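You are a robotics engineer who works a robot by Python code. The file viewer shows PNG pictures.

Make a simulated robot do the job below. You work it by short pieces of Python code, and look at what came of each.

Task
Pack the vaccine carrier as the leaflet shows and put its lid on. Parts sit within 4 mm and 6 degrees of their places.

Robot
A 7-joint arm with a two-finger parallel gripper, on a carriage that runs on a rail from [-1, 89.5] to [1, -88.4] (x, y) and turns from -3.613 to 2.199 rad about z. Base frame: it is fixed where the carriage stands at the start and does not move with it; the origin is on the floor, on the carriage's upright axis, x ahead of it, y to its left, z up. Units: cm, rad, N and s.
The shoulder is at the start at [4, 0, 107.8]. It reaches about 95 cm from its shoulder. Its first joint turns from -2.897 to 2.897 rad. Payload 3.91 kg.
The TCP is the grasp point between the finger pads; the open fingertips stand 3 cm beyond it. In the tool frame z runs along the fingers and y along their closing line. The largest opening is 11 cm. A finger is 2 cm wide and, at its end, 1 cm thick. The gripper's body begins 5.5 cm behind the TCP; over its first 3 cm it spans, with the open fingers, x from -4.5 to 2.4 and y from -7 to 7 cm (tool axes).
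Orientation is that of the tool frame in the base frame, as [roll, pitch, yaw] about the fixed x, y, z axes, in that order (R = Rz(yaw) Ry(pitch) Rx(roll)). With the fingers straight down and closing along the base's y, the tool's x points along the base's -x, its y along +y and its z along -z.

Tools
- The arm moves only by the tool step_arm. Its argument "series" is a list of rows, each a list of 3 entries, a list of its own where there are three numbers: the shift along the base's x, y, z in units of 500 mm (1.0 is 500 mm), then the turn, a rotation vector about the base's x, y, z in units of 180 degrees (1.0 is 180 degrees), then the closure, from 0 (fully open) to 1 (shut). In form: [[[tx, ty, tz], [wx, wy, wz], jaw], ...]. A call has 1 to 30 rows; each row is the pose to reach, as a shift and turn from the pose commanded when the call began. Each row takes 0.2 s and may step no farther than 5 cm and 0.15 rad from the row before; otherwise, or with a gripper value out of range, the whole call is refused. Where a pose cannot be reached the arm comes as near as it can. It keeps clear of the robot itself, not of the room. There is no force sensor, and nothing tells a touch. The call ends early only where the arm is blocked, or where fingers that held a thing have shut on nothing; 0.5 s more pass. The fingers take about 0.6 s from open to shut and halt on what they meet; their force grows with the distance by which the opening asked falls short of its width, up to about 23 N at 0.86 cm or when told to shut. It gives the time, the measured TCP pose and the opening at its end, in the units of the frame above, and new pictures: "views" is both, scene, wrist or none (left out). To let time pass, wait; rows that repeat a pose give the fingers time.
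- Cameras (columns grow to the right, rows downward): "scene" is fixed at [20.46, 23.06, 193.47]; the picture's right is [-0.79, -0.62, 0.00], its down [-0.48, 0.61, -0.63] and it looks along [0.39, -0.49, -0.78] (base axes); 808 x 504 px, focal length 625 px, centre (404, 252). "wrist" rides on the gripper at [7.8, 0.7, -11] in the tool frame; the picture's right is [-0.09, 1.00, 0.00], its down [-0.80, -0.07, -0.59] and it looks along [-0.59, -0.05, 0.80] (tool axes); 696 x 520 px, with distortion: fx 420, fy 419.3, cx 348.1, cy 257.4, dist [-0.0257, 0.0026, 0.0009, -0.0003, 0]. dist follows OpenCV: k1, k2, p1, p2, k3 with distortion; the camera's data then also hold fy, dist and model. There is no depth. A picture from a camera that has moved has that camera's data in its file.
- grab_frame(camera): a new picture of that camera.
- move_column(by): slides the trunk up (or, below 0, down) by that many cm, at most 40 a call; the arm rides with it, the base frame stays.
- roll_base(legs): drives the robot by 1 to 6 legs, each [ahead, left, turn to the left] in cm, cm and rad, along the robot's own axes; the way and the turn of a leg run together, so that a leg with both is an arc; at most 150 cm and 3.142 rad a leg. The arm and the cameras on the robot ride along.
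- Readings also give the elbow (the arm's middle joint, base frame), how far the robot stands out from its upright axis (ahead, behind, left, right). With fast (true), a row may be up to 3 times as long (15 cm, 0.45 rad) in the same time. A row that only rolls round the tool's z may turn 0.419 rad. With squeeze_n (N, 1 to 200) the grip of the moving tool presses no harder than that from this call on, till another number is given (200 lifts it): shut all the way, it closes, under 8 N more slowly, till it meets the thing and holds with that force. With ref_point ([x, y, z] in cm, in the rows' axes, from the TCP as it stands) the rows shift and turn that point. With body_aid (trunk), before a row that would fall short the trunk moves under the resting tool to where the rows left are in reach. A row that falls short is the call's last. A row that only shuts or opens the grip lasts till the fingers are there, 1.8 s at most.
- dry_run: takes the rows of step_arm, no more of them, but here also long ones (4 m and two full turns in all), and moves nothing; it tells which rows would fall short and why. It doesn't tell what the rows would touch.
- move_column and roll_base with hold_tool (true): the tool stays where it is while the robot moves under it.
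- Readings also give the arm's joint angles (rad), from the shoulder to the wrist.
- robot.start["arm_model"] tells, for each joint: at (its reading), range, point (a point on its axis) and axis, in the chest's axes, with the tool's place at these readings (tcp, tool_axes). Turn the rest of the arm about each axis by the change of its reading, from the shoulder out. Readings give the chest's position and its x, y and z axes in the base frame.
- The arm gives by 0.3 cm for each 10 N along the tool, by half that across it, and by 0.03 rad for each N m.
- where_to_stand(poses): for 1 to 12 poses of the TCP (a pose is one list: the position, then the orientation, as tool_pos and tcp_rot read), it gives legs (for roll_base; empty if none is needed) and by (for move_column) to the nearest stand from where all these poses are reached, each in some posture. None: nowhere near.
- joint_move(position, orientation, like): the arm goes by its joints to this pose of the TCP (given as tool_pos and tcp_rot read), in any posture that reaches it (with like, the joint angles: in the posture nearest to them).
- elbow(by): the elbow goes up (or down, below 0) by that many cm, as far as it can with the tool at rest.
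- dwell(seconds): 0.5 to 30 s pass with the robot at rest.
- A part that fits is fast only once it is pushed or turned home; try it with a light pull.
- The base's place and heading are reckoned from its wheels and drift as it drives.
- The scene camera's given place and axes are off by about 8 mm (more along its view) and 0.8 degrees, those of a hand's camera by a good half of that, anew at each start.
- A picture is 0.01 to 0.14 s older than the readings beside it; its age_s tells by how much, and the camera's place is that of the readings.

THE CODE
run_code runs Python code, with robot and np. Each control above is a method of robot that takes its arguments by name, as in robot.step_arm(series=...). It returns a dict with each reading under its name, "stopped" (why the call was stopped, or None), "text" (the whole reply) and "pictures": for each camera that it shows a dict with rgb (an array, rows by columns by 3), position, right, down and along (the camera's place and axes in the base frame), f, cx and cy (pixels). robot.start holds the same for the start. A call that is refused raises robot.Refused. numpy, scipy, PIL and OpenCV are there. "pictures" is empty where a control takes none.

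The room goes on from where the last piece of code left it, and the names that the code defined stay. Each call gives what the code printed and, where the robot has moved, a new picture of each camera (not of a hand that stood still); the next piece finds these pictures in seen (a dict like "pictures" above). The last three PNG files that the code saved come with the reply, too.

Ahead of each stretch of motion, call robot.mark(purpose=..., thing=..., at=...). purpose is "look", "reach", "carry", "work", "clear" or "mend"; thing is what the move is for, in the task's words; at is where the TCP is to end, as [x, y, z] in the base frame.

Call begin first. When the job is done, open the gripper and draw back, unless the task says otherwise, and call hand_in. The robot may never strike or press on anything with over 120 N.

Request:
begin()

```text
The code runs in /workdir/runs/start0.
t: 0.0
tool_pos: [6.92, -42.54, 123.55]
tcp_rot: [3.141, 0.0, -3.14]
opening: 11.01
joint angles: [0.766, 0.096, -0.798, 1.646, 0.07, 1.429, -1.571]
elbow: [6.62, -6.2, 145.19]
trunk travel left (down, up): [-52.3, 6.7]
robot x, y, heading: [-0.12, 0.08, 0.006]
stands out: [20.9, 20.9, 110.7, 109.6]
chest position: [-0.04, -0.05, 107.89]
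chest axes: [[1.0, 0.0, 0.0], [0.0, 1.0, 0.0], [0.0, 0.0, 1.0]]
at 0 s; pictures: scene, wrist
```

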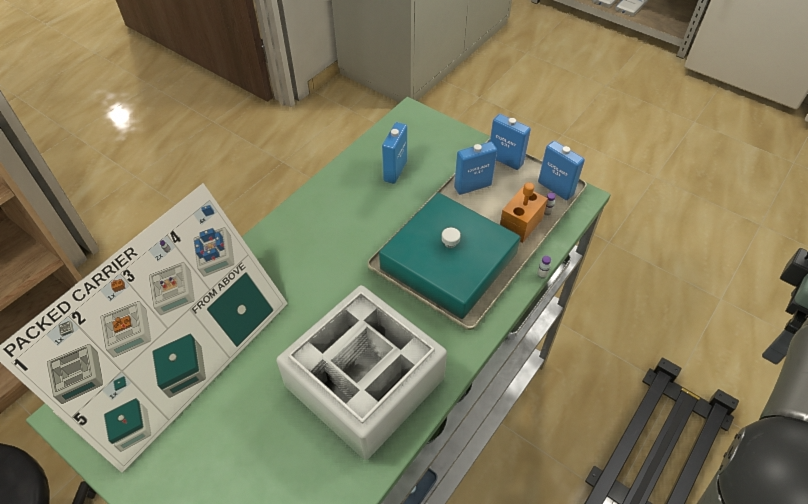

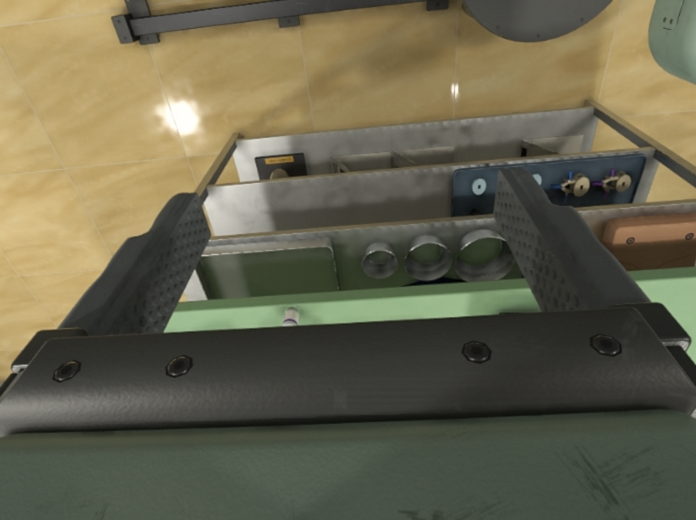

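```python
from PIL import Image
import cv2
s=robot.start
print({k:v for k,v in s.items() if k not in('pictures',)})
P=s['pictures']['scene']
print({k:v for k,v in P.items() if k!='rgb'})
print({k:v for k,v in s['pictures']['wrist'].items() if k!='rgb'})
def crop(rgb,box,k,name):
    im=Image.fromarray(rgb).crop(box); im=im.resize((im.width*k,im.height*k),Image.LANCZOS); im.save(name)
ims=[robot.grab_frame(camera='scene')['pictures']['scene']['rgb'].astype(float) for i in range(8)]
avg=np.mean(ims,0).astype(np.uint8)
print(np.std(ims,0).mean())
crop(avg,(0,170,300,480),4,'a.png')
crop(avg,(360,90,630,340),5,'b.png')
crop(avg,(260,270,460,470),5,'c.png')
```

```text
{'stopped': None, 'text': 't: 0.0\ntool_pos: [6.92, -42.54, 123.55]\ntcp_rot: [3.141, 0.0, -3.14]\nopening: 11.01\njoint angles: [0.766, 0.096, -0.798, 1.646, 0.07, 1.429, -1.571]\nelbow: [6.62, -6.2, 145.19]\ntrunk travel left (down, up): [-52.3, 6.7]\nrobot x, y, heading: [-0.12, 0.08, 0.006]\nstands out: [20.9, 20.9, 110.7, 109.6]\nchest position: [-0.04, -0.05, 107.89]\nchest axes: [[1.0, 0.0, 0.0], [0.0, 1.0, 0.0], [0.0, 0.0, 1.0]]', 't': 0.0, 'tool_pos': [6.92, -42.54, 123.55], 'tcp_rot': [3.141, 0.0, -3.14], 'opening': 11.01, 'joint angles': [0.766, 0.096, -0.798, 1.646, 0.07, 1.429, -1.571], 'elbow': [6.62, -6.2, 145.19], 'trunk travel left (down, up)': [-52.3, 6.7], 'robot x, y, heading': [-0.12, 0.08, 0.006], 'stands out': [20.9, 20.9, 110.7, 109.6], 'chest position': [-0.04, -0.05, 107.89], 'chest axes': [[1.0, 0.0, 0.0], [0.0, 1.0, 0.0], [0.0, 0.0, 1.0]], 'arm_model': {'at': [0.76585, 0.09564, -0.79779, 1.64602, 0.06894, 1.42908, -1.57115], 'range': [[-2.86234, 2.86234], [-1.46608, 2.05949], [-2.56563, 2.56563], [0.03491, 2.56563], [-2.86234, 2.86234], [-2.00713, 2.00713], [-3.00197, 3.00197]], 'point':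 [[4.0, 0.0, -16.0], [4.0, 0.0, 0.0], [4.78, -0.75, 11.35], [6.63, -6.29, 37.57], [6.89, -18.22, 39.68], [6.88, -42.46, 36.22], [6.88, -42.46, 29.22]], 'axis': [[0.0, 0.0, -1.0], [0.6931, 0.7208, 0.0], [0.0688, -0.0661, 0.9954], [0.9976, 0.0095, -0.0683], [-0.0003, -0.99, -0.1412], [1.0, -0.0003, -0.0001], [-0.0001, 0.0, -1.0]], 'slides': [False, False, False, False, False, False, False], 'tcp': [6.88, -42.46, 15.72], 'tool_axes': [[-1.0, 0.0, 0.0001], [0.0, 1.0, 0.0], [-0.0001, 0.0, -1.0]]}}
{'position': array([ 20.46,  23.06, 193.47]), 'right': array([-0.7878, -0.6159,  0.    ]), 'down': array([-0.4806,  0.6147, -0.6254]), 'along': array([ 0.3852, -0.4927, -0.7803]), 'f': 625.1, 'cx': 404.0, 'cy': 252.0, 'age_s': 0.037}
{'position': array([ -0.69, -41.79, 134.68]), 'right': array([ 8.730e-02,  9.962e-01, -6.000e-04]), 'down': array([ 0.8006, -0.0698,  0.5951]), 'along': array([ 0.5928, -0.0524, -0.8036]), 'f': 420.0, 'cx': 348.1, 'cy': 257.4, 'fy': 419.3, 'dist': array([-0.0257,  0.0026,  0.0009, -0.0003,  0.    ]), 'model': 'radial', 'age_s': 0.036}
0.702911922573011
at 0 s; pictures: a.png, b.png, c.png
```

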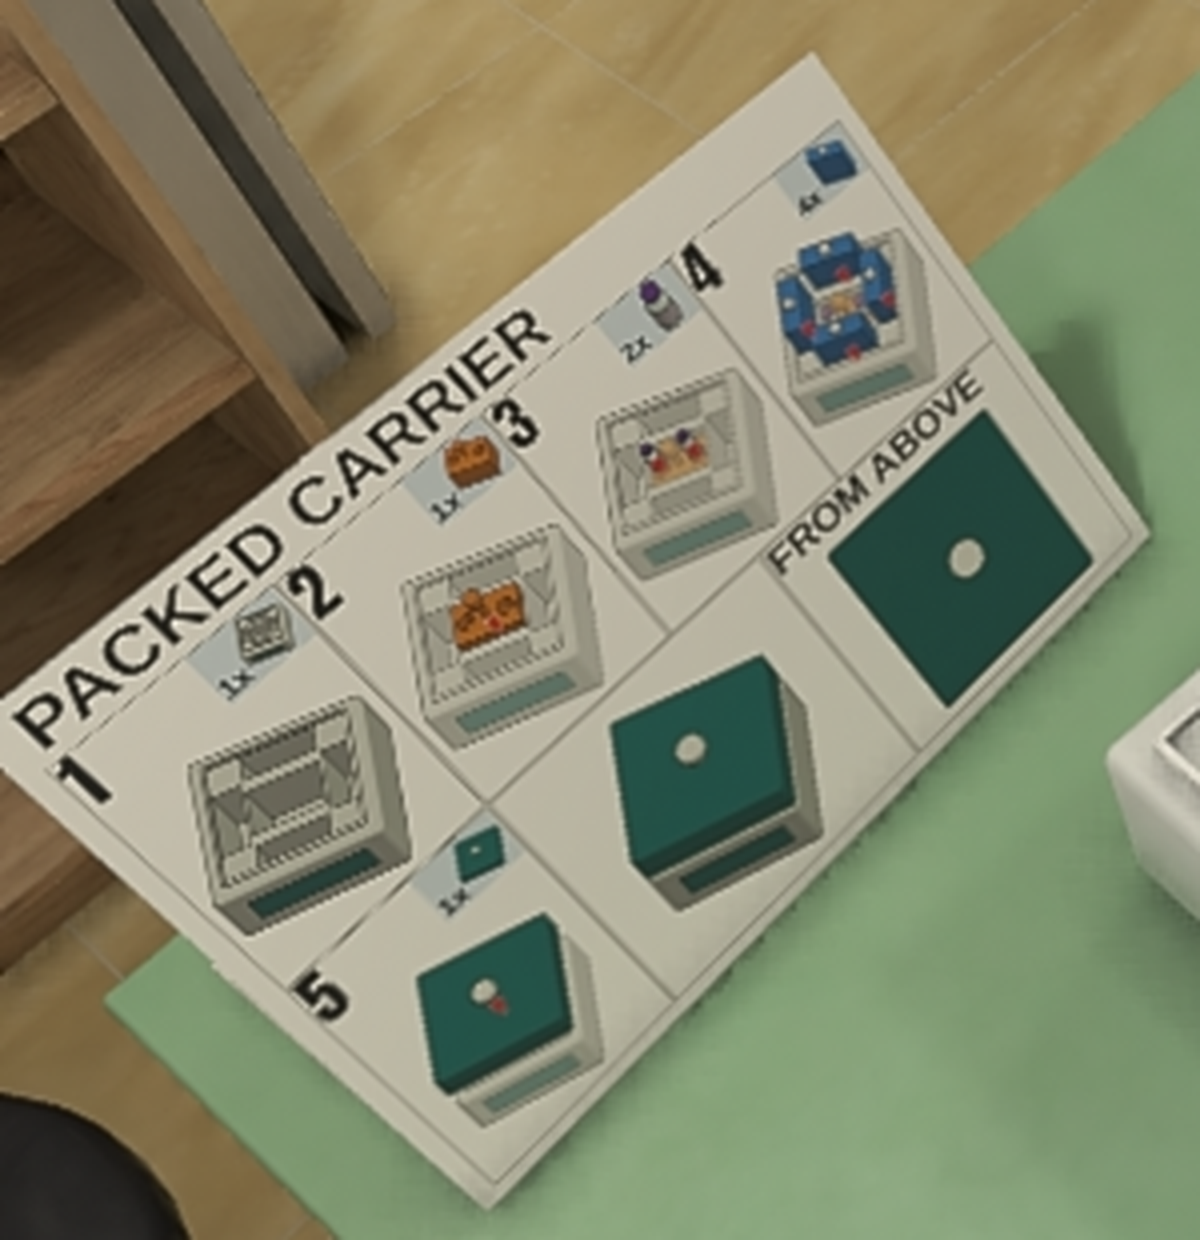

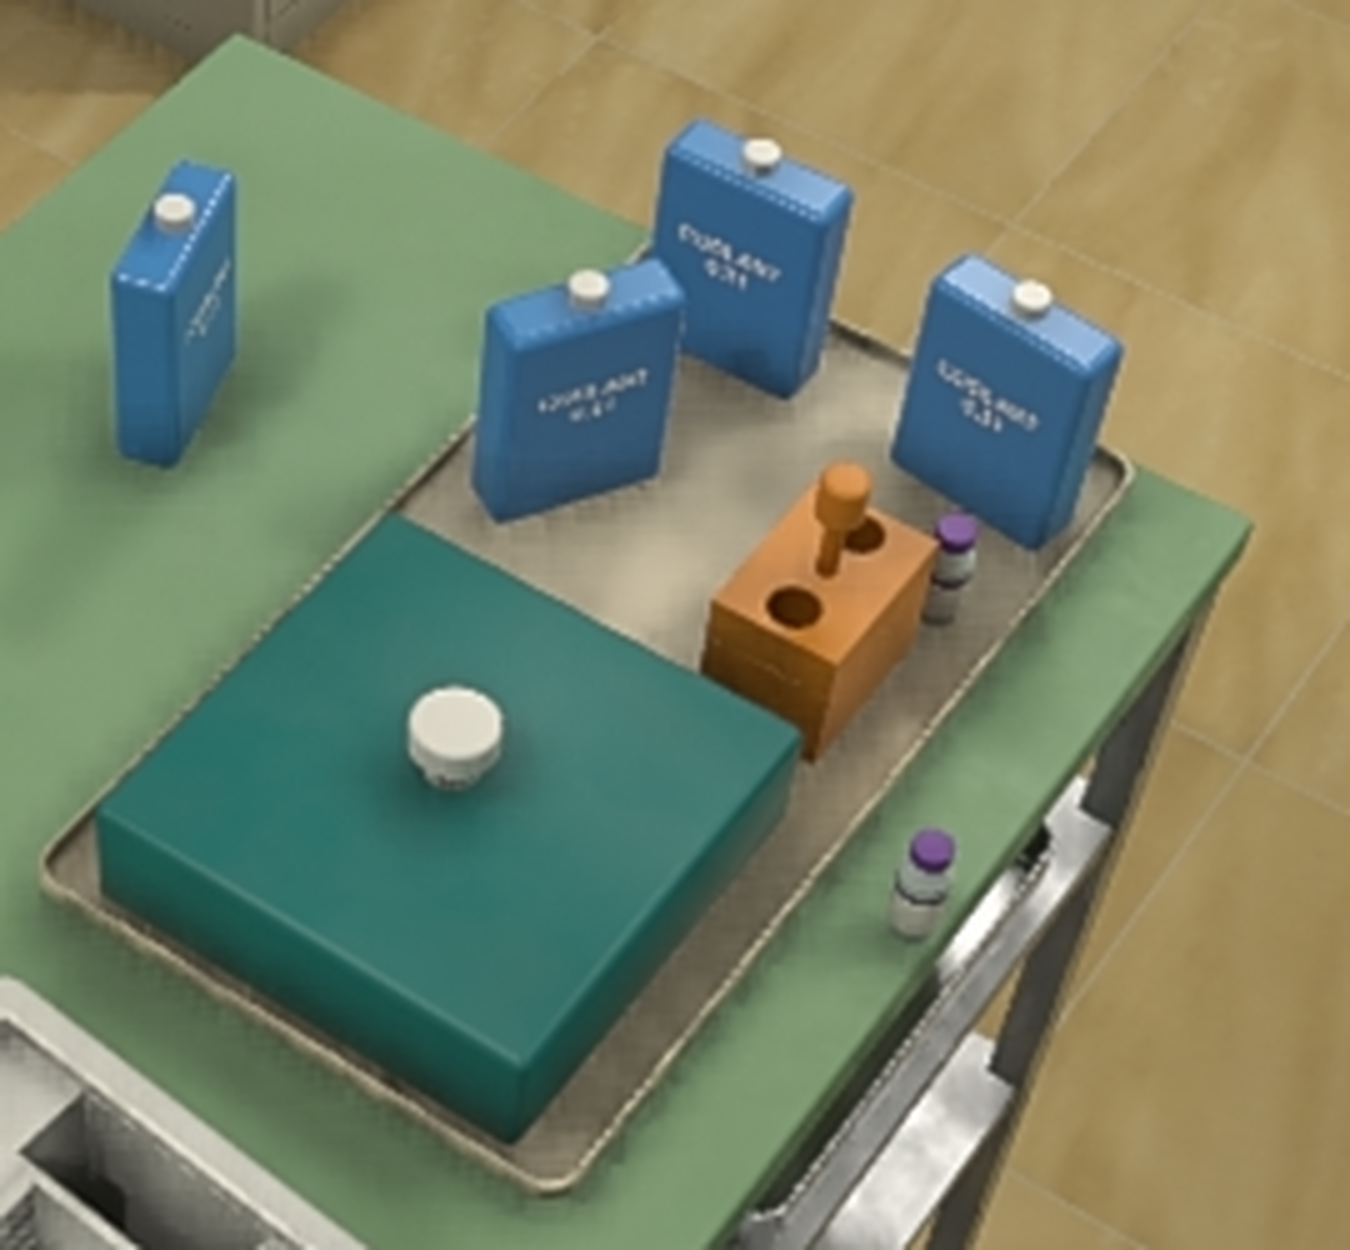

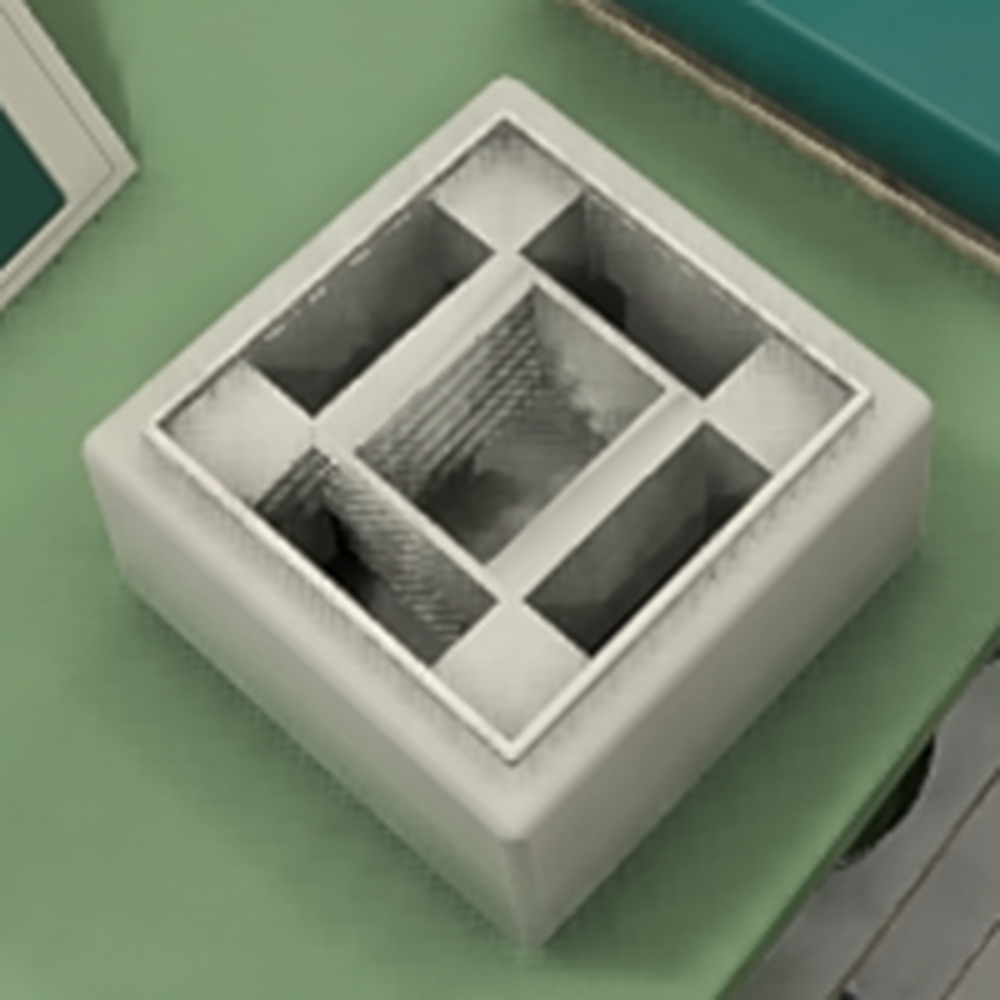

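```python
SC={k:v for k,v in P.items() if k!='rgb'}; SC['rgb']=avg
W0=s['pictures']['wrist']
def ray(C,u,v):
    if 'dist' in C and C['dist'] is not None:
        K=np.array([[C['f'],0,C['cx']],[0,C.get('fy',C['f']),C['cy']],[0,0,1.]])
        x,y=cv2.undistortPoints(np.array([[[u,v]]],float),K,np.array(C['dist'],float))[0,0]
    else:
        x,y=(u-C['cx'])/C['f'],(v-C['cy'])/C['f']
    d=np.array(C['along'])+x*np.array(C['right'])+y*np.array(C['down'])
    return np.array(C['position'],float),d/np.linalg.norm(d)
def onz(C,u,v,z):
    o,d=ray(C,u,v); return o+d*(z-o[2])/d[2]
def proj(C,p):
    p=np.atleast_2d(np.array(p,float))-np.array(C['position'])
    q=np.stack([p@C['right'],p@C['down'],p@C['along']],1)
    x,y=q[:,0]/q[:,2],q[:,1]/q[:,2]
    if 'dist' in C and C['dist'] is not None:
        k1,k2,p1,p2,k3=C['dist']; r2=x*x+y*y; f=1+k1*r2+k2*r2**2+k3*r2**3
        x,y=x*f+2*p1*x*y+p2*(r2+2*x*x),y*f+p1*(r2+2*y*y)+2*p2*x*y
    return np.stack([C['cx']+C['f']*x,C['cy']+C.get('fy',C['f'])*y],1)
def tri(obs):
    A=np.zeros((3,3));b=np.zeros(3);rs=[ray(*o) for o in obs]
    for o,d in rs:
        M=np.eye(3)-np.outer(d,d);A+=M;b+=M@o
    p=np.linalg.solve(A,b)
    return p,[round(float(np.linalg.norm(np.cross(p-o,d))),2) for o,d in rs]
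np.set_printoptions(precision=2,suppress=True)
crop(W0['rgb'],(150,250,400,350),5,'a.png')
print(tri([(SC,542.5,275),(W0,291.5,312)]))
# table edge
for z in (80,85,88,90,92,95,100):
    a=[onz(W0,*p,z) for p in [(180,303),(500,279),(690,266)]]
    b=[onz(SC,*p,z) for p in [(610,194),(380,500)]]
    print(z,np.array(a)[:,:2].ravel(),np.array(b)[:,:2].ravel())
```

```text
(array([ 45.16, -55.56,  87.48]), [1.27, 1.27])
80 [ 47.07 -75.87  46.4  -20.18  46.34  11.46] [ 47.19 -95.19  45.26  -1.79]
85 [ 42.7  -72.75  42.09 -22.15  42.04   6.59] [ 46.02 -89.98  44.17  -0.69]
88 [ 40.08 -70.88  39.51 -23.34  39.46   3.67] [ 45.31 -86.85  43.51  -0.03]
90 [ 38.34 -69.64  37.79 -24.13  37.74   1.72] [ 44.84 -84.77  43.07   0.4 ]
92 [ 36.59 -68.39  36.06 -24.92  36.02  -0.23] [ 44.37 -82.69  42.64   0.84]
95 [ 33.97 -66.52  33.48 -26.1   33.44  -3.15] [ 43.66 -79.56  41.98   1.5 ]
100 [ 29.6  -63.4   29.17 -28.08  29.14  -8.02] [ 42.48 -74.35  40.89   2.59]
at 0 s; pictures: a.png
```

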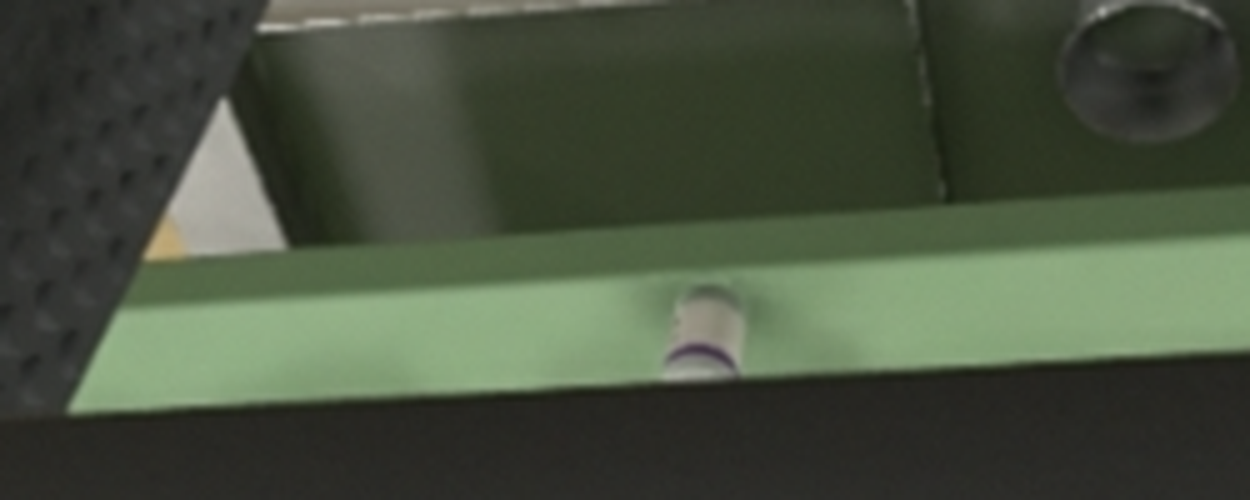

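```python
for z in (84,85,86,87,88):
    a=[onz(W0,*p,z) for p in [(176,312),(400,296.5)]]
    b=[onz(SC,*p,z) for p in [(610,194),(404,469),(460,395)]]
    print(z,np.array(a)[:,:2].ravel(),np.array(b)[:,:2].ravel())
ZT=86
B=lambda x,y:(360+x/5-.5,90+y/5-.5)
Cc=lambda x,y:(260+x/5-.5,270+y/5-.5)
def height(C,bot,top,z):
    p=onz(C,*bot,z); o,d=ray(C,*top)
    t=((p-o)[:2]@d[:2])/(d[:2]@d[:2]); return p,(o+t*d)[2]-z
print('carrier',height(SC,Cc(535,950),Cc(515,835),ZT))
print('lid',height(SC,B(513,1142),B(522,1065),ZT))
print('rack',height(SC,B(812,760),B(836,660),ZT))
print('pack',height(SC,B(170,466),B(168,288),ZT),height(SC,B(498,520),B(514,345),ZT),height(SC,B(1037,548),B(1088,372),ZT))
print('vial',height(SC,B(912,922),B(933,845),ZT))
def poly(pts,z,name):
    q=np.array([onz(SC,*p,z) for p in pts]); print(name,q.mean(0),'sides',[round(np.linalg.norm(q[i]-q[i-1]),2) for i in range(len(q))],'ang',[round(np.degrees(np.arctan2(*(q[i]-q[i-1])[[1,0]])),1) for i in range(len(q))]); return q
poly([Cc(505,70),Cc(940,405),Cc(515,840),Cc(78,445)],ZT+10,'car')
poly([Cc(505,110),Cc(872,393),Cc(513,760),Cc(146,428)],ZT+10.5,'rim')
poly([Cc(535,281),Cc(668,389),Cc(487,568),Cc(355,452)],ZT+10,'centre')
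poly([Cc(433,198),Cc(495,251),Cc(314,417),Cc(247,360)],ZT+10,'far')
poly([Cc(583,192),Cc(770,338),Cc(703,400),Cc(520,251)],ZT+10,'right')
poly([Cc(706,419),Cc(771,472),Cc(589,657),Cc(523,600)],ZT+10,'near')
poly([Cc(315,445),Cc(499,600),Cc(432,665),Cc(251,505)],ZT+10,'left')
poly([B(394,511),B(803,735),B(522,1065),B(98,815)],ZT+6,'lid')
poly([B(822,483),B(938,543),B(836,660),B(711,600)],ZT+7,'rack')
poly([B(182,158),B(238,170),B(168,288),B(110,275)],ZT+13,'p1')
poly([B(487,305),B(661,257),B(686,292),B(514,345)],ZT+13,'p2')
poly([B(698,118),B(855,188),B(822,222),B(664,152)],ZT+13,'p3')
poly([B(965,254),B(1125,341),B(1088,375),B(932,288)],ZT+13,'p4')
print(onz(SC,*B(912,922),ZT),onz(SC,*B(938,610),ZT))
```

```text
84 [ 45.51 -74.71  45.26 -37.44] [ 46.25 -91.02  44.43  -7.6   44.73 -25.22]
85 [ 44.6  -74.06  44.35 -37.52] [ 46.02 -89.98  44.21  -7.32  44.5  -24.78]
86 [ 43.68 -73.41  43.44 -37.61] [ 45.78 -88.94  43.99  -7.04  44.28 -24.34]
87 [ 42.77 -72.76  42.54 -37.69] [ 45.55 -87.9   43.77  -6.76  44.06 -23.9 ]
88 [ 41.86 -72.11  41.63 -37.78] [ 45.31 -86.85  43.55  -6.48  43.84 -23.46]
carrier (array([50.15, -4.32, 86.  ]), np.float64(10.198920258480342))
lid (array([ 53.65, -38.55,  86.  ]), np.float64(5.551063227819043))
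rack (array([ 54.62, -63.38,  86.  ]), np.float64(6.744762531574949))
pack (array([ 88.74, -60.15,  86.  ]), np.float64(11.380542404801758)) (array([ 74.17, -66.95,  86.  ]), np.float64(11.227404395803944)) (array([ 53.05, -81.14,  86.  ]), np.float64(11.30318098446159))
vial (array([ 46.53, -58.26,  86.  ]), np.float64(5.3265490327633245))
car [ 60.24 -15.64  96.  ] sides [np.float64(21.65), np.float64(21.74), np.float64(21.52), np.float64(21.49)] ang [np.float64(-93.4), np.float64(175.7), np.float64(86.0), np.float64(-4.0)]
rim [ 60.38 -15.81  96.5 ] sides [np.float64(18.16), np.float64(18.23), np.float64(18.28), np.float64(18.17)] ang [np.float64(-93.4), np.float64(175.9), np.float64(86.4), np.float64(-4.5)]
centre [ 60.27 -15.78  96.  ] sides [np.float64(9.28), np.float64(6.66), np.float64(9.29), np.float64(6.59)] ang [np.float64(-92.7), np.float64(175.5), np.float64(86.8), np.float64(-4.7)]
far [ 67.31 -16.31  96.  ] sides [np.float64(9.35), np.float64(3.35), np.float64(9.22), np.float64(3.48)] ang [np.float64(-94.1), np.float64(174.1), np.float64(86.7), np.float64(-3.8)]
right [ 59.91 -22.68  96.  ] sides [np.float64(3.43), np.float64(9.35), np.float64(3.5), np.float64(9.2)] ang [np.float64(-92.8), np.float64(175.7), np.float64(84.6), np.float64(-4.7)]
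near [ 53.64 -15.26  96.  ] sides [np.float64(9.33), np.float64(3.1), np.float64(9.3), np.float64(3.1)] ang [np.float64(-93.6), np.float64(175.3), np.float64(86.4), np.float64(-4.2)]
left [60.7  -8.92 96.  ] sides [np.float64(3.1), np.float64(8.98), np.float64(3.19), np.float64(8.91)] ang [np.float64(-92.8), np.float64(176.6), np.float64(86.0), np.float64(-4.0)]
lid [ 64.25 -48.75  92.  ] sides [np.float64(21.79), np.float64(21.46), np.float64(21.25), np.float64(21.01)] ang [np.float64(-88.3), np.float64(-180.0), np.float64(90.5), np.float64(1.5)]
rack [ 57.53 -67.48  93.  ] sides [np.float64(9.13), np.float64(5.98), np.float64(8.74), np.float64(6.11)] ang [np.float64(-90.6), np.float64(179.6), np.float64(90.2), np.float64(3.2)]
p1 [ 90.09 -62.49  99.  ] sides [np.float64(8.69), np.float64(2.74), np.float64(8.7), np.float64(2.75)] ang [np.float64(-73.4), np.float64(-160.2), np.float64(106.7), np.float64(19.7)]
p2 [ 72.33 -69.72  99.  ] sides [np.float64(2.8), np.float64(8.64), np.float64(2.51), np.float64(8.61)] ang [np.float64(-29.9), np.float64(-120.3), np.float64(149.3), np.float64(61.6)]
p3 [ 71.03 -82.03  99.  ] sides [np.float64(3.07), np.float64(8.43), np.float64(2.98), np.float64(8.38)] ang [np.float64(-88.4), np.float64(-178.6), np.float64(90.7), np.float64(2.0)]
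p4 [ 56.44 -80.95  99.  ] sides [np.float64(2.91), np.float64(8.44), np.float64(2.95), np.float64(8.23)] ang [np.float64(-90.6), np.float64(175.2), np.float64(85.2), np.float64(-5.1)]
[ 46.53 -58.26  86.  ] [ 54.74 -74.78  86.  ]
at 0 s; pictures: none, as the robot has not moved
```

```python
from scipy.spatial.transform import Rotation as Rot, Slerp
from scipy.interpolate import CubicSpline, PchipInterpolator
from scipy.optimize import least_squares
RD=np.array([[-1,0,0],[0,1,0],[0,0,-1.]])
def ori(yaw,tilt=0):
    # yaw deg about z; tilt deg: fingers lean away from the camera side
    return Rot.from_euler('z',yaw,degrees=True).as_matrix()@Rot.from_euler('y',-tilt,degrees=True).as_matrix()@RD
def rpy(R): return [float(a) for a in Rot.from_matrix(R).as_euler('xyz')]
def Rof(r): return Rot.from_euler('xyz',r['tcp_rot']).as_matrix()
def pose(p,R): return [float(a) for a in p]+rpy(R)
AM=s['arm_model']
pts=np.array(AM['point']); print(np.linalg.norm(pts[3]-pts[1]),np.linalg.norm(pts[5]-pts[3]))
def fk(q):
    T=np.eye(4); out=[]
    for i in range(7):
        a=np.array(AM['axis'][i]);a=a/np.linalg.norm(a);p=pts[i]
        out.append(T[:3,:3]@p+T[:3,3])
        R=Rot.from_rotvec(a*(q[i]-AM['at'][i])).as_matrix()
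        M=np.eye(4);M[:3,:3]=R;M[:3,3]=p-R@p;T=T@M
    return T[:3,:3]@np.array(AM['tcp'])+T[:3,3],T[:3,:3]@np.array(AM['tool_axes']).T,np.array(out)
for q4 in (0.035,0.1,0.2,0.3,0.5,0.7):
    q=list(AM['at']);q[3]=q4;o=fk(q)[2];print(q4,np.linalg.norm(o[5]-o[1]))
base=[pose((57.5,-67.5,99),ori(0)),pose((46.5,-58.3,93),ori(90)),pose((54.7,-74.8,93),ori(90)),pose((60.3,-15.8,99),ori(86)),pose((67.3,-16.3,100),ori(86)),pose((60.7,-8.9,100),ori(-4)),pose((72.6,-70.5,98),ori(60)),pose((71.5,-83,98),ori(2,20))]
for t in (45,50,55,60):
    print(t,robot.where_to_stand(poses=base+[pose((90,-63,97),ori(20,t))])['text'])
print(robot.where_to_stand(poses=base)['text'])
```

```text
38.18358155018987 36.19604812683285
0.035 74.11452964078607
0.1 74.27922248348257
0.2 74.37948330775117
0.3 74.29396699108635
0.5 73.56692458285387
0.7 72.10537572075317
45 legs: None
by: None
50 legs: None
by: None
55 legs: None
by: None
60 legs: None
by: None
legs: None
by: None
at 0 s; pictures: scene, wrist
```

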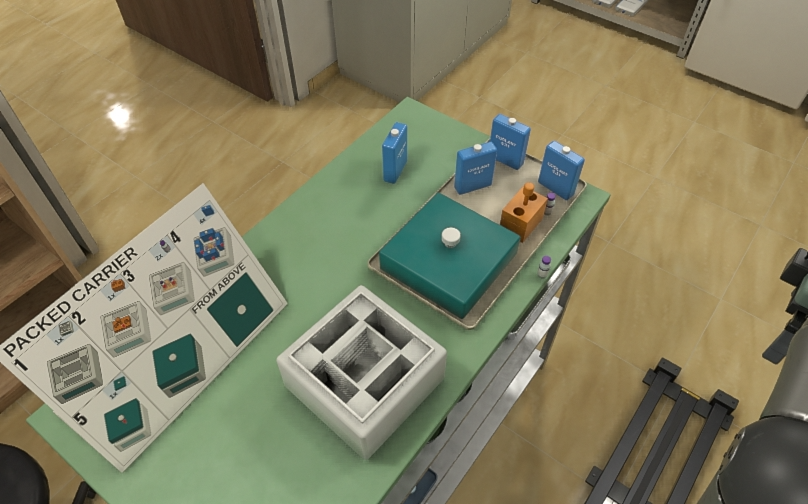

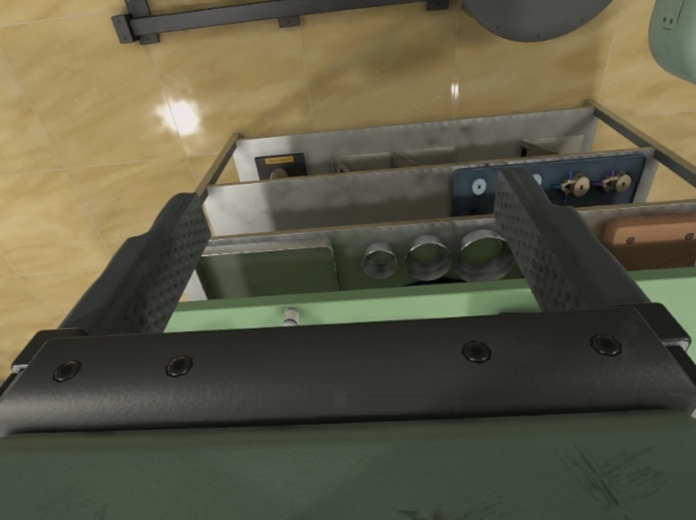

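```python
def wts(ps): 
    r=robot.where_to_stand(poses=ps); return r['legs'],r['by']
print('rack+vials',wts(base[:4]+[pose((60.3,-15.8,111),ori(-4))]))
for t in (35,40,45,50,55,60):
    print('p1',t,wts([pose((90,-63,97),ori(20,t))]),wts([pose((90,-63,97),ori(200,-t))]),wts([pose((90,-63,97),ori(20,t)),pose((60,-22.7,99),ori(-4,t))]))
for n,p,y in (('p2',(72.6,-70.5,98),60),('p3',(71.5,-83,98),2),('p4',(56.7,-82,98),-5),('far',(67.3,-16.3,110),86),('left',(60.7,-8.9,110),-4),('near',(53.6,-15.3,110),86)):
    print(n,wts([pose(p,ori(y))]))
```

```text
rack+vials ([[0.42, -37.07, 0.0]], 0.0)
p1 35 (None, None) (None, None) (None, None)
p1 40 (None, None) (None, None) (None, None)
p1 45 (None, None) (None, None) (None, None)
p1 50 ([[0.75, -66.4, 0.0]], 0.0) ([[0.75, -66.4, 0.0]], 0.0) ([[0.75, -66.4, 0.0]], 0.0)
p1 55 ([[0.69, -61.26, 0.0]], 0.0) ([[0.69, -61.26, 0.0]], 0.0) ([[0.66, -58.9, 0.0]], 0.0)
p1 60 ([[0.69, -61.26, 0.0]], 0.0) ([[0.69, -61.26, 0.0]], 0.0) ([[0.66, -58.9, 0.0]], 0.0)
p2 ([[0.69, -61.26, 0.0]], 0.0)
p3 ([[0.85, -75.41, 0.0]], 0.0)
p4 ([[0.66, -58.9, 0.0]], 0.0)
far ([[0.08, -7.08, 0.0]], 0.0)
left ([], 0.0)
near ([], 0.0)
at 0 s; pictures: scene, wrist
```

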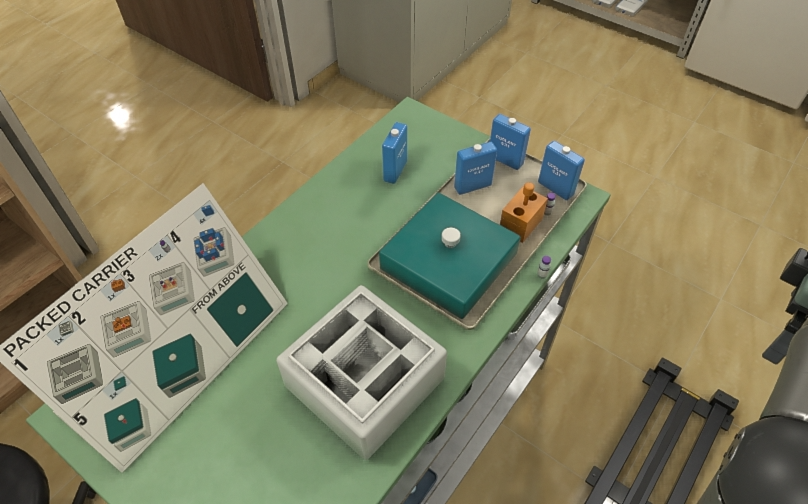

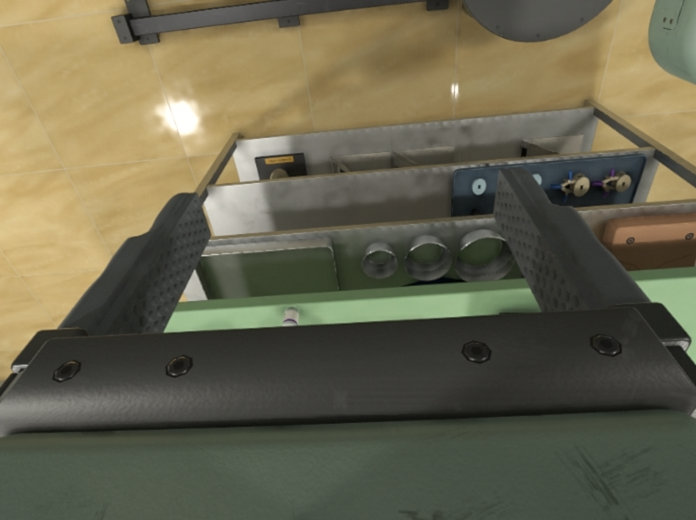

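```python
from scipy.ndimage import gaussian_filter1d
ST={'r':s,'jaw':0.0}
LOG={}
def cur(): return np.array(ST['r']['tool_pos'],float),Rof(ST['r'])
def J(op): return float(np.clip(1-op/11.0,0,1))
def plan(wps,v=4.2,w=0.135,blend=3.0,acc=1.6,start=None,vend=None):
    # wps: list of (pos,R or None,jaw or None); returns list of (p,R,jaw)
    p0,R0=cur() if start is None else start
    Ps=[p0];Rs=[R0];Js=[ST['jaw']]
    for p,R,j in wps:
        Ps.append(np.array(p,float));Rs.append(Rs[-1] if R is None else R);Js.append(Js[-1] if j is None else j)
    L=[0]
    for i in range(1,len(Ps)):
        L.append(L[-1]+max(np.linalg.norm(Ps[i]-Ps[i-1]),Rot.from_matrix(Rs[i]@Rs[i-1].T).magnitude()*v/w,1e-3))
    L=np.array(L);N=1200;u=np.linspace(0,L[-1],N)
    X=np.stack([np.interp(u,L,np.array(Ps)[:,k]) for k in range(3)],1)
    Q=Slerp(L,Rot.from_matrix(np.array(Rs)))(u).as_quat()
    for i in range(1,N):
        if Q[i]@Q[i-1]<0:Q[i]*=-1
    A=np.hstack([X,Q])
    if len(wps)>1 and blend>0:
        sg=min(blend/L[-1]*N,N/5);Ap=np.vstack([2*A[0]-A[:0:-1],A,2*A[-1]-A[-2::-1]])
        A=gaussian_filter1d(Ap,sg,axis=0,truncate=2.0)[N-1:2*N-1]
    X=A[:,:3];RR=Rot.from_quat(A[:,3:]);Jw=np.interp(u,L,Js)
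    ds=np.maximum(np.linalg.norm(np.diff(X,axis=0),axis=1),(RR[1:]*RR[:-1].inv()).magnitude()*v/w)+1e-9
    S=np.r_[0,np.cumsum(ds)];Sm=(S[1:]+S[:-1])/2
    vel=np.minimum(v,np.minimum(np.sqrt(2*acc*Sm),np.sqrt(2*(acc if vend is None else vend)*(S[-1]-Sm))))
    T=np.r_[0,np.cumsum(ds/vel)];n=max(1,int(np.ceil(T[-1])))
    idx=np.interp(np.arange(1,n+1)/n*T[-1],T,np.arange(N));idx=np.round(idx).astype(int)
    return [(X[i],RR[int(i)].as_matrix(),float(Jw[i])) for i in idx]
def rows(tr,p0,R0):
    return [[[float(a) for a in (p-p0)/50],[float(a) for a in Rot.from_matrix(R@R0.T).as_rotvec()/np.pi],j] for p,R,j in tr]
def dry(tr):
    if len(tr)>30: tr=[tr[int(round(i))] for i in np.linspace(0,len(tr)-1,30)]
    return robot.dry_run(series=rows(tr,*cur()))['text']
def note(r,name=None):
    ST['r']=r
    if name: LOG[name]=r
    print('stopped',r['stopped'],'t',r['t'],'pos',r['tool_pos'],'rot',r['tcp_rot'],'open',r['opening'],'q',r['joint angles'],'base',r['robot x, y, heading'],'chest',r['chest position'],'elbow',r['elbow'])
def run(tr,name=None,**kw):
    p0,R0=cur()
    for i in range(0,len(tr),30):
        part=tr[i:i+30];last=i+30>=len(tr)
        r=robot.step_arm(series=rows(part,p0,R0),**({'views':'both'} if last else {}),**kw)
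        p0,R0,ST['jaw']=part[-1]
        if r['stopped']: print(r['text']);break
    note(r,name);return r
tr=plan([((52,-22,117),ori(0),None)])
print(len(tr),dry(tr))
```

```text
15 every row is in reach
at 0 s; pictures: scene, wrist
```

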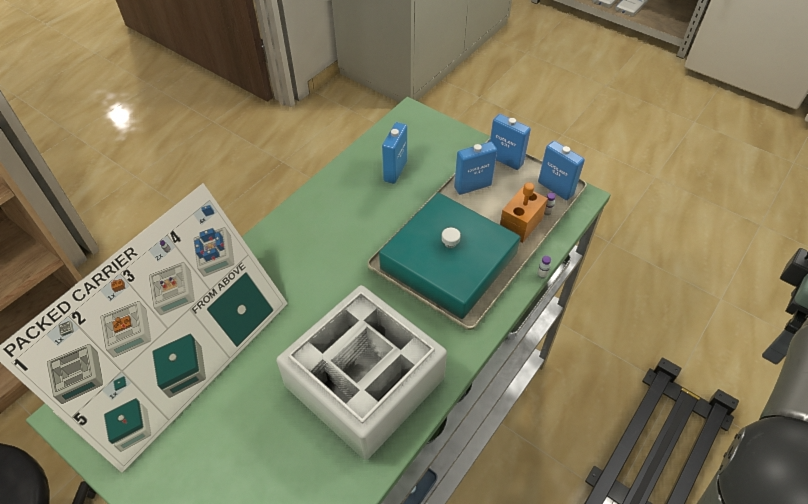

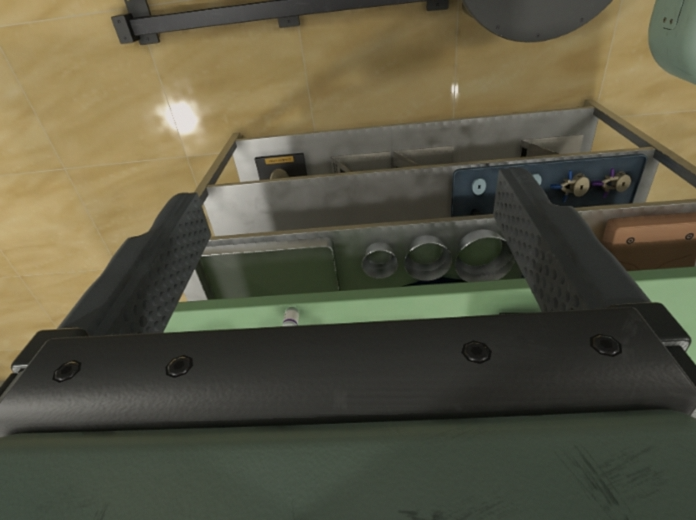

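```python
V={}
def snap(name,n=4):
    out={}
    for c in ('wrist','scene'):
        fs=[robot.grab_frame(camera=c)['pictures'][c] for i in range(n)]
        C=dict(fs[-1]);C['rgb']=np.mean([f['rgb'].astype(float) for f in fs],0).round().astype(np.uint8);out[c]=C
    out['p'],out['R']=cur();out['r']={k:v for k,v in ST['r'].items() if k!='pictures'};V[name]=out;return out
robot.mark(purpose='reach',thing='vial rack',at=[52,-22,117])
run(tr,'v1');snap('v1');
```

```text
stopped None t 3.4 pos [52.25, -21.88, 116.85] rot [3.141, -0.002, -3.14] open 11.01 q [0.202, 0.375, -0.305, 1.44, 0.113, 1.346, -0.515] base [-0.12, 0.08, 0.006] chest [-0.04, -0.05, 107.89] elbow [20.7, -4.77, 142.24]
at 3 s; pictures: scene, wrist
```

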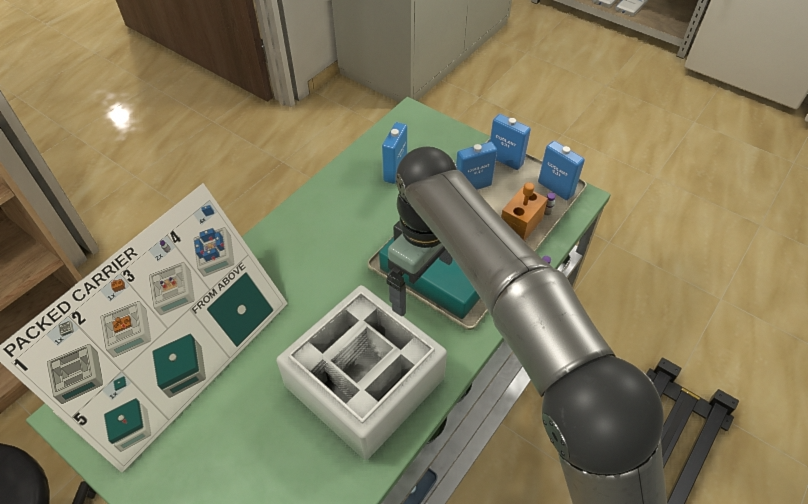

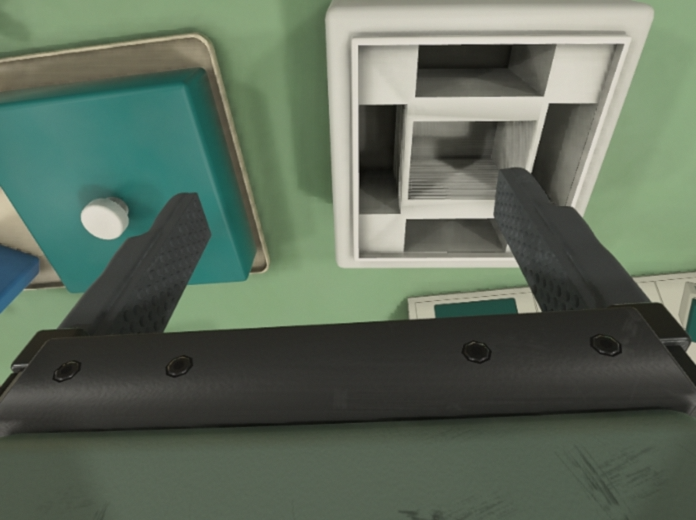

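```python
W=V['v1']['wrist']
crop(W['rgb'],(320,0,660,280),4,'a.png')
crop(W['rgb'],(0,20,290,300),4,'b.png')
crop(V['v1']['scene']['rgb'],(350,190,480,330),8,'c.png')
print({k:v for k,v in W.items() if k!='rgb'})
r=robot.grab_frame(camera='wrist');print(r['text'])
```

```text
{'position': array([ 44.56, -21.24, 128.  ]), 'right': array([0.09, 1.  , 0.  ]), 'down': array([ 0.8 , -0.07,  0.59]), 'along': array([ 0.59, -0.05, -0.81]), 'f': 420.0, 'cx': 348.1, 'cy': 257.4, 'fy': 419.3, 'dist': array([-0.03,  0.  ,  0.  , -0.  ,  0.  ]), 'model': 'radial', 'age_s': 0.038}
taken
at 3 s; pictures: a.png, b.png, c.png
```

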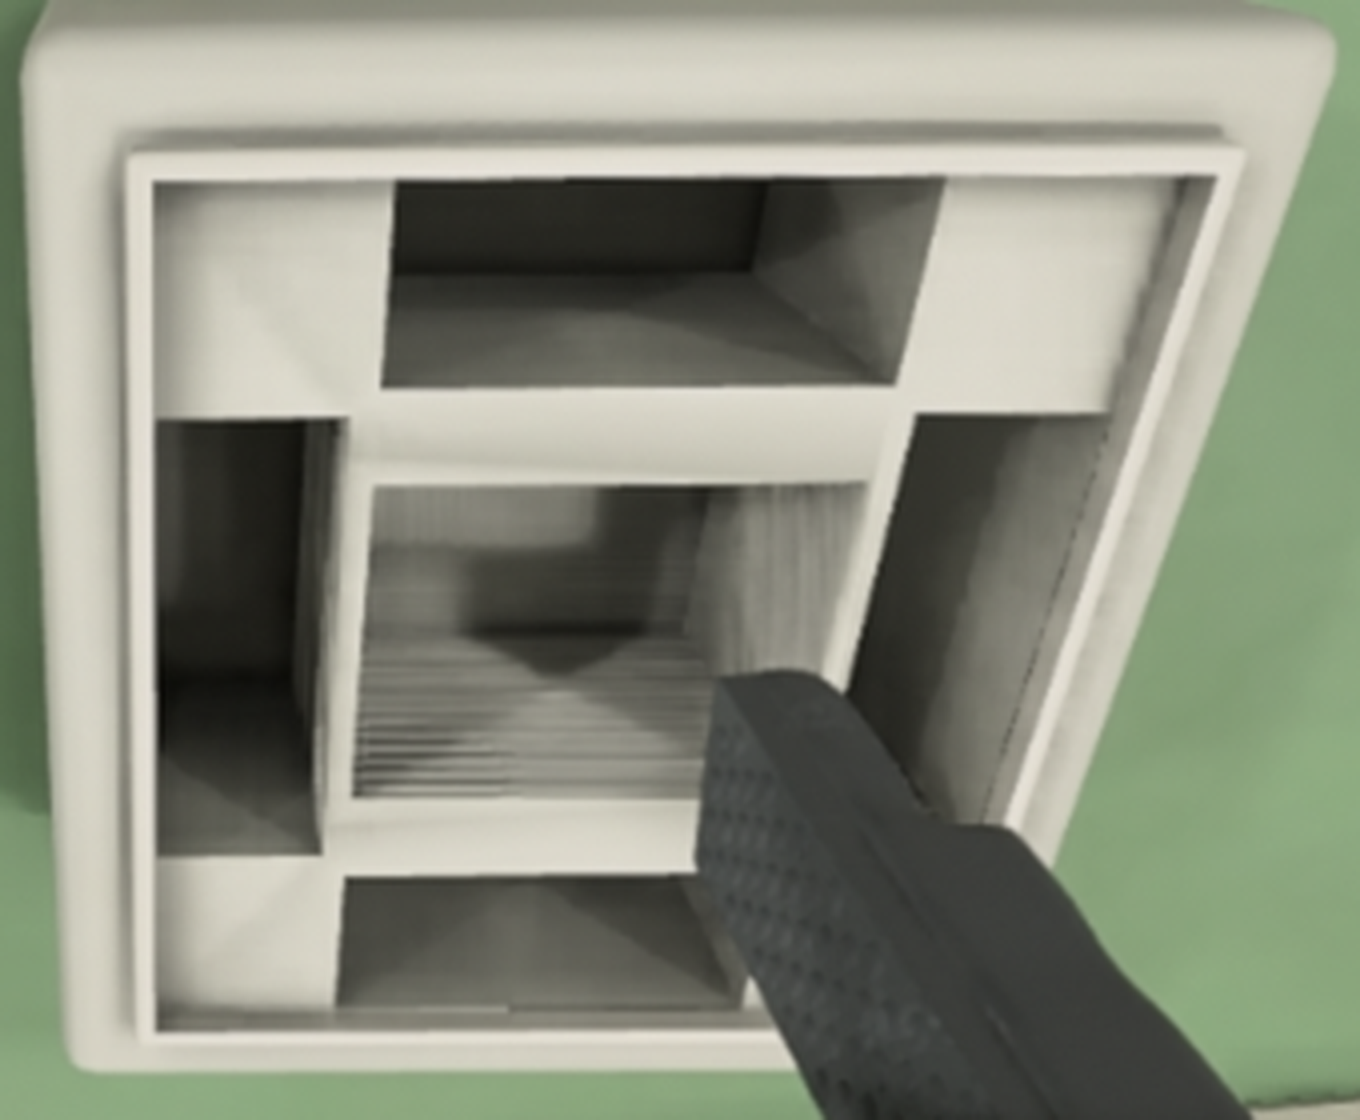

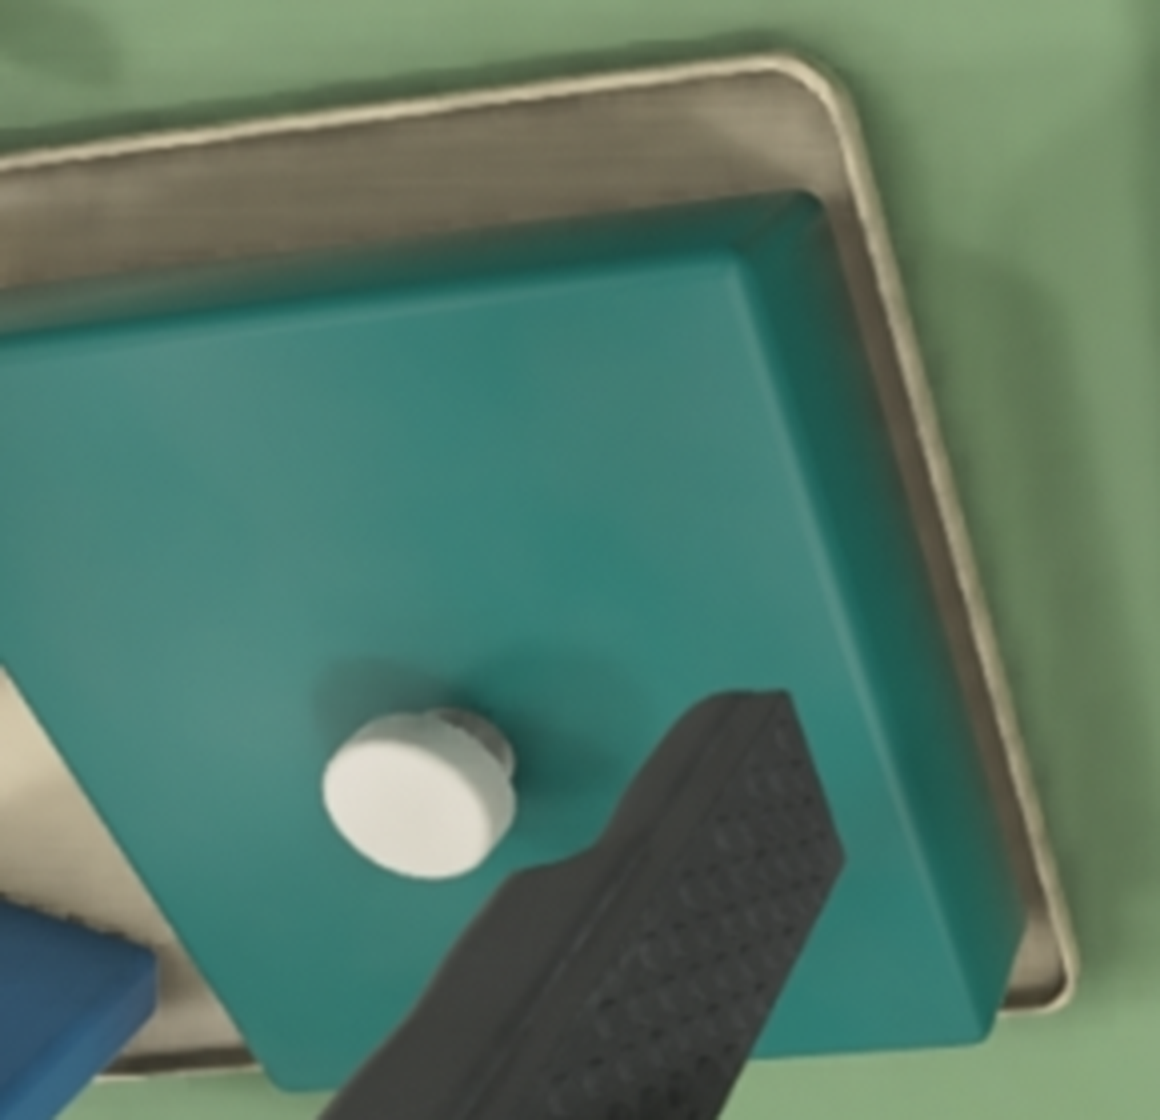

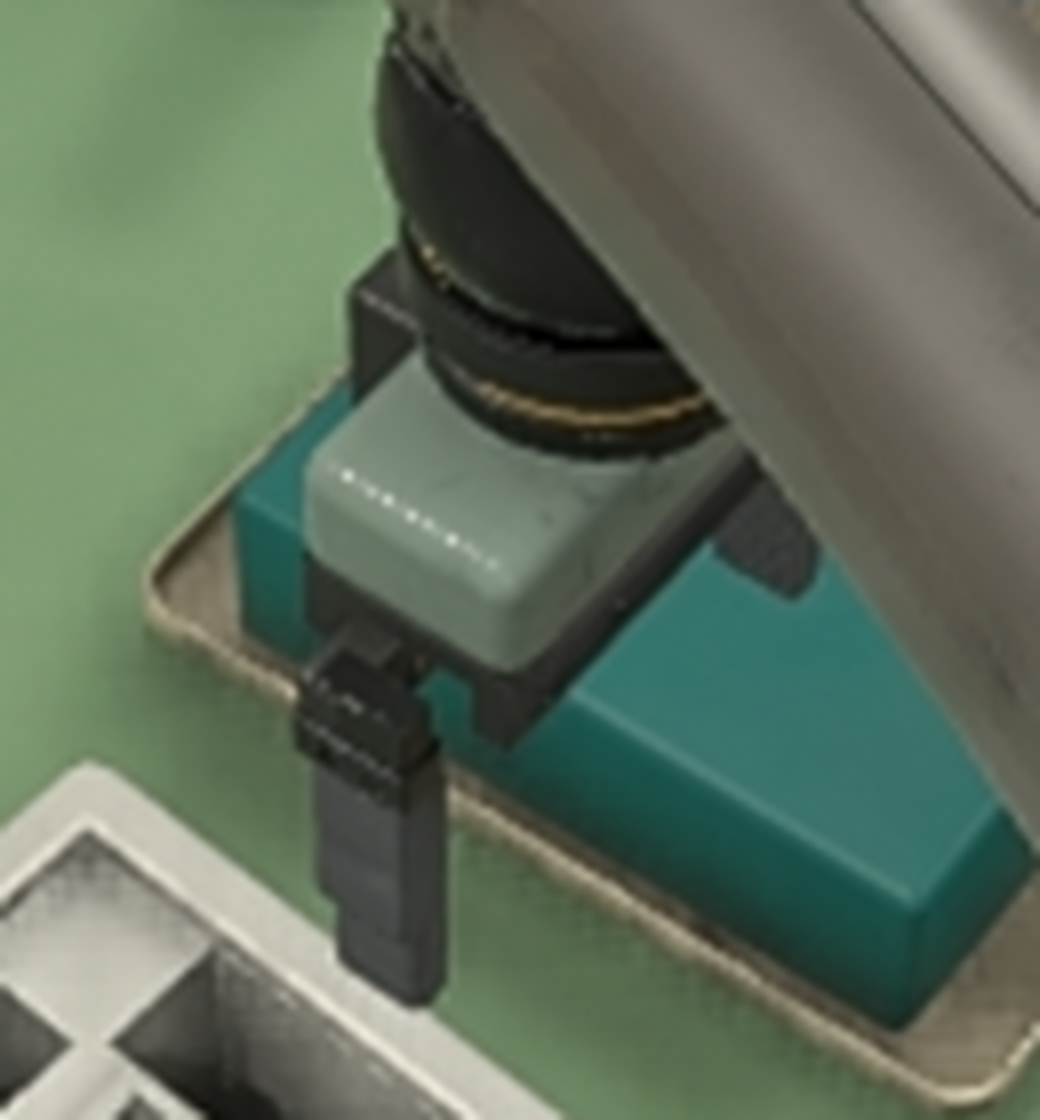

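```python
robot.mark(purpose='reach',thing='vial rack',at=[52.7,-66.9,116.9])
r=robot.roll_base(legs=[[0.5,-45,0]]);note(r,'v2');print(r['text']);snap('v2');
```

```text
stopped None t 6.4 pos [52.66, -66.49, 117.0] rot [3.141, 0.0, -3.14] open 11.01 q [0.204, 0.374, -0.305, 1.442, 0.113, 1.344, -0.515] base [0.55, -44.44, -0.002] chest [0.62, -44.66, 107.82] elbow [21.19, -49.22, 141.94]
t: 6.4
tool_pos: [52.66, -66.49, 117.0]
tcp_rot: [3.141, 0.0, -3.14]
opening: 11.01
joint angles: [0.204, 0.374, -0.305, 1.442, 0.113, 1.344, -0.515]
elbow: [21.19, -49.22, 141.94]
trunk travel left (down, up): [-52.3, 6.7]
robot x, y, heading: [0.55, -44.44, -0.002]
stands out: [57.4, 20.9, 155.4, 64.9]
chest position: [0.62, -44.66, 107.82]
chest axes: [[1.0, 0.0, -0.0001], [0.0, 1.0, 0.0], [0.0001, 0.0, 1.0]]
at 6 s; pictures: scene, wrist
```

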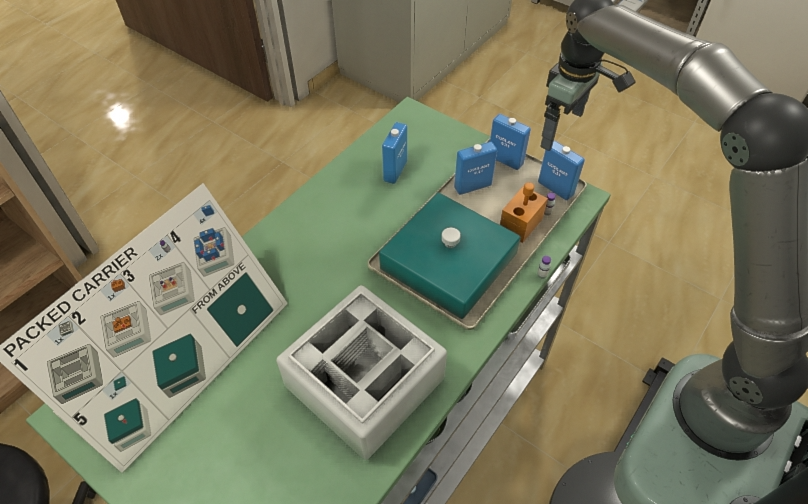

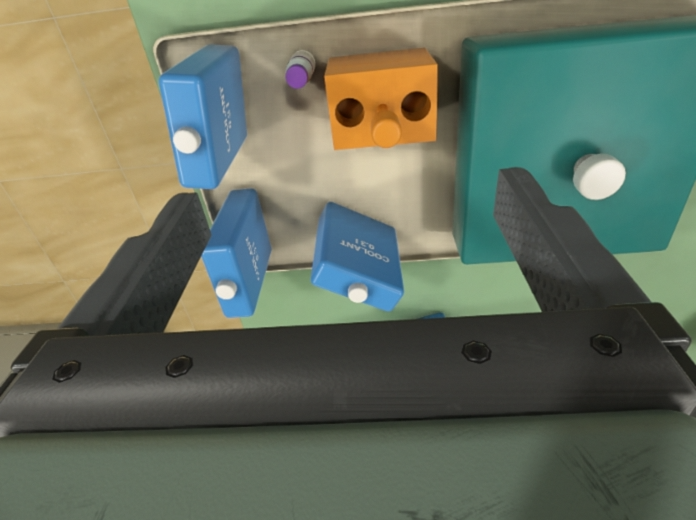

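```python
W=V['v2']['wrist']
crop(W['rgb'],(270,30,450,170),7,'a.png')
crop(W['rgb'],(140,20,420,330),4,'b.png')
crop(W['rgb'],(440,0,696,290),4,'c.png')
```

```text
at 6 s; pictures: a.png, b.png, c.png
```

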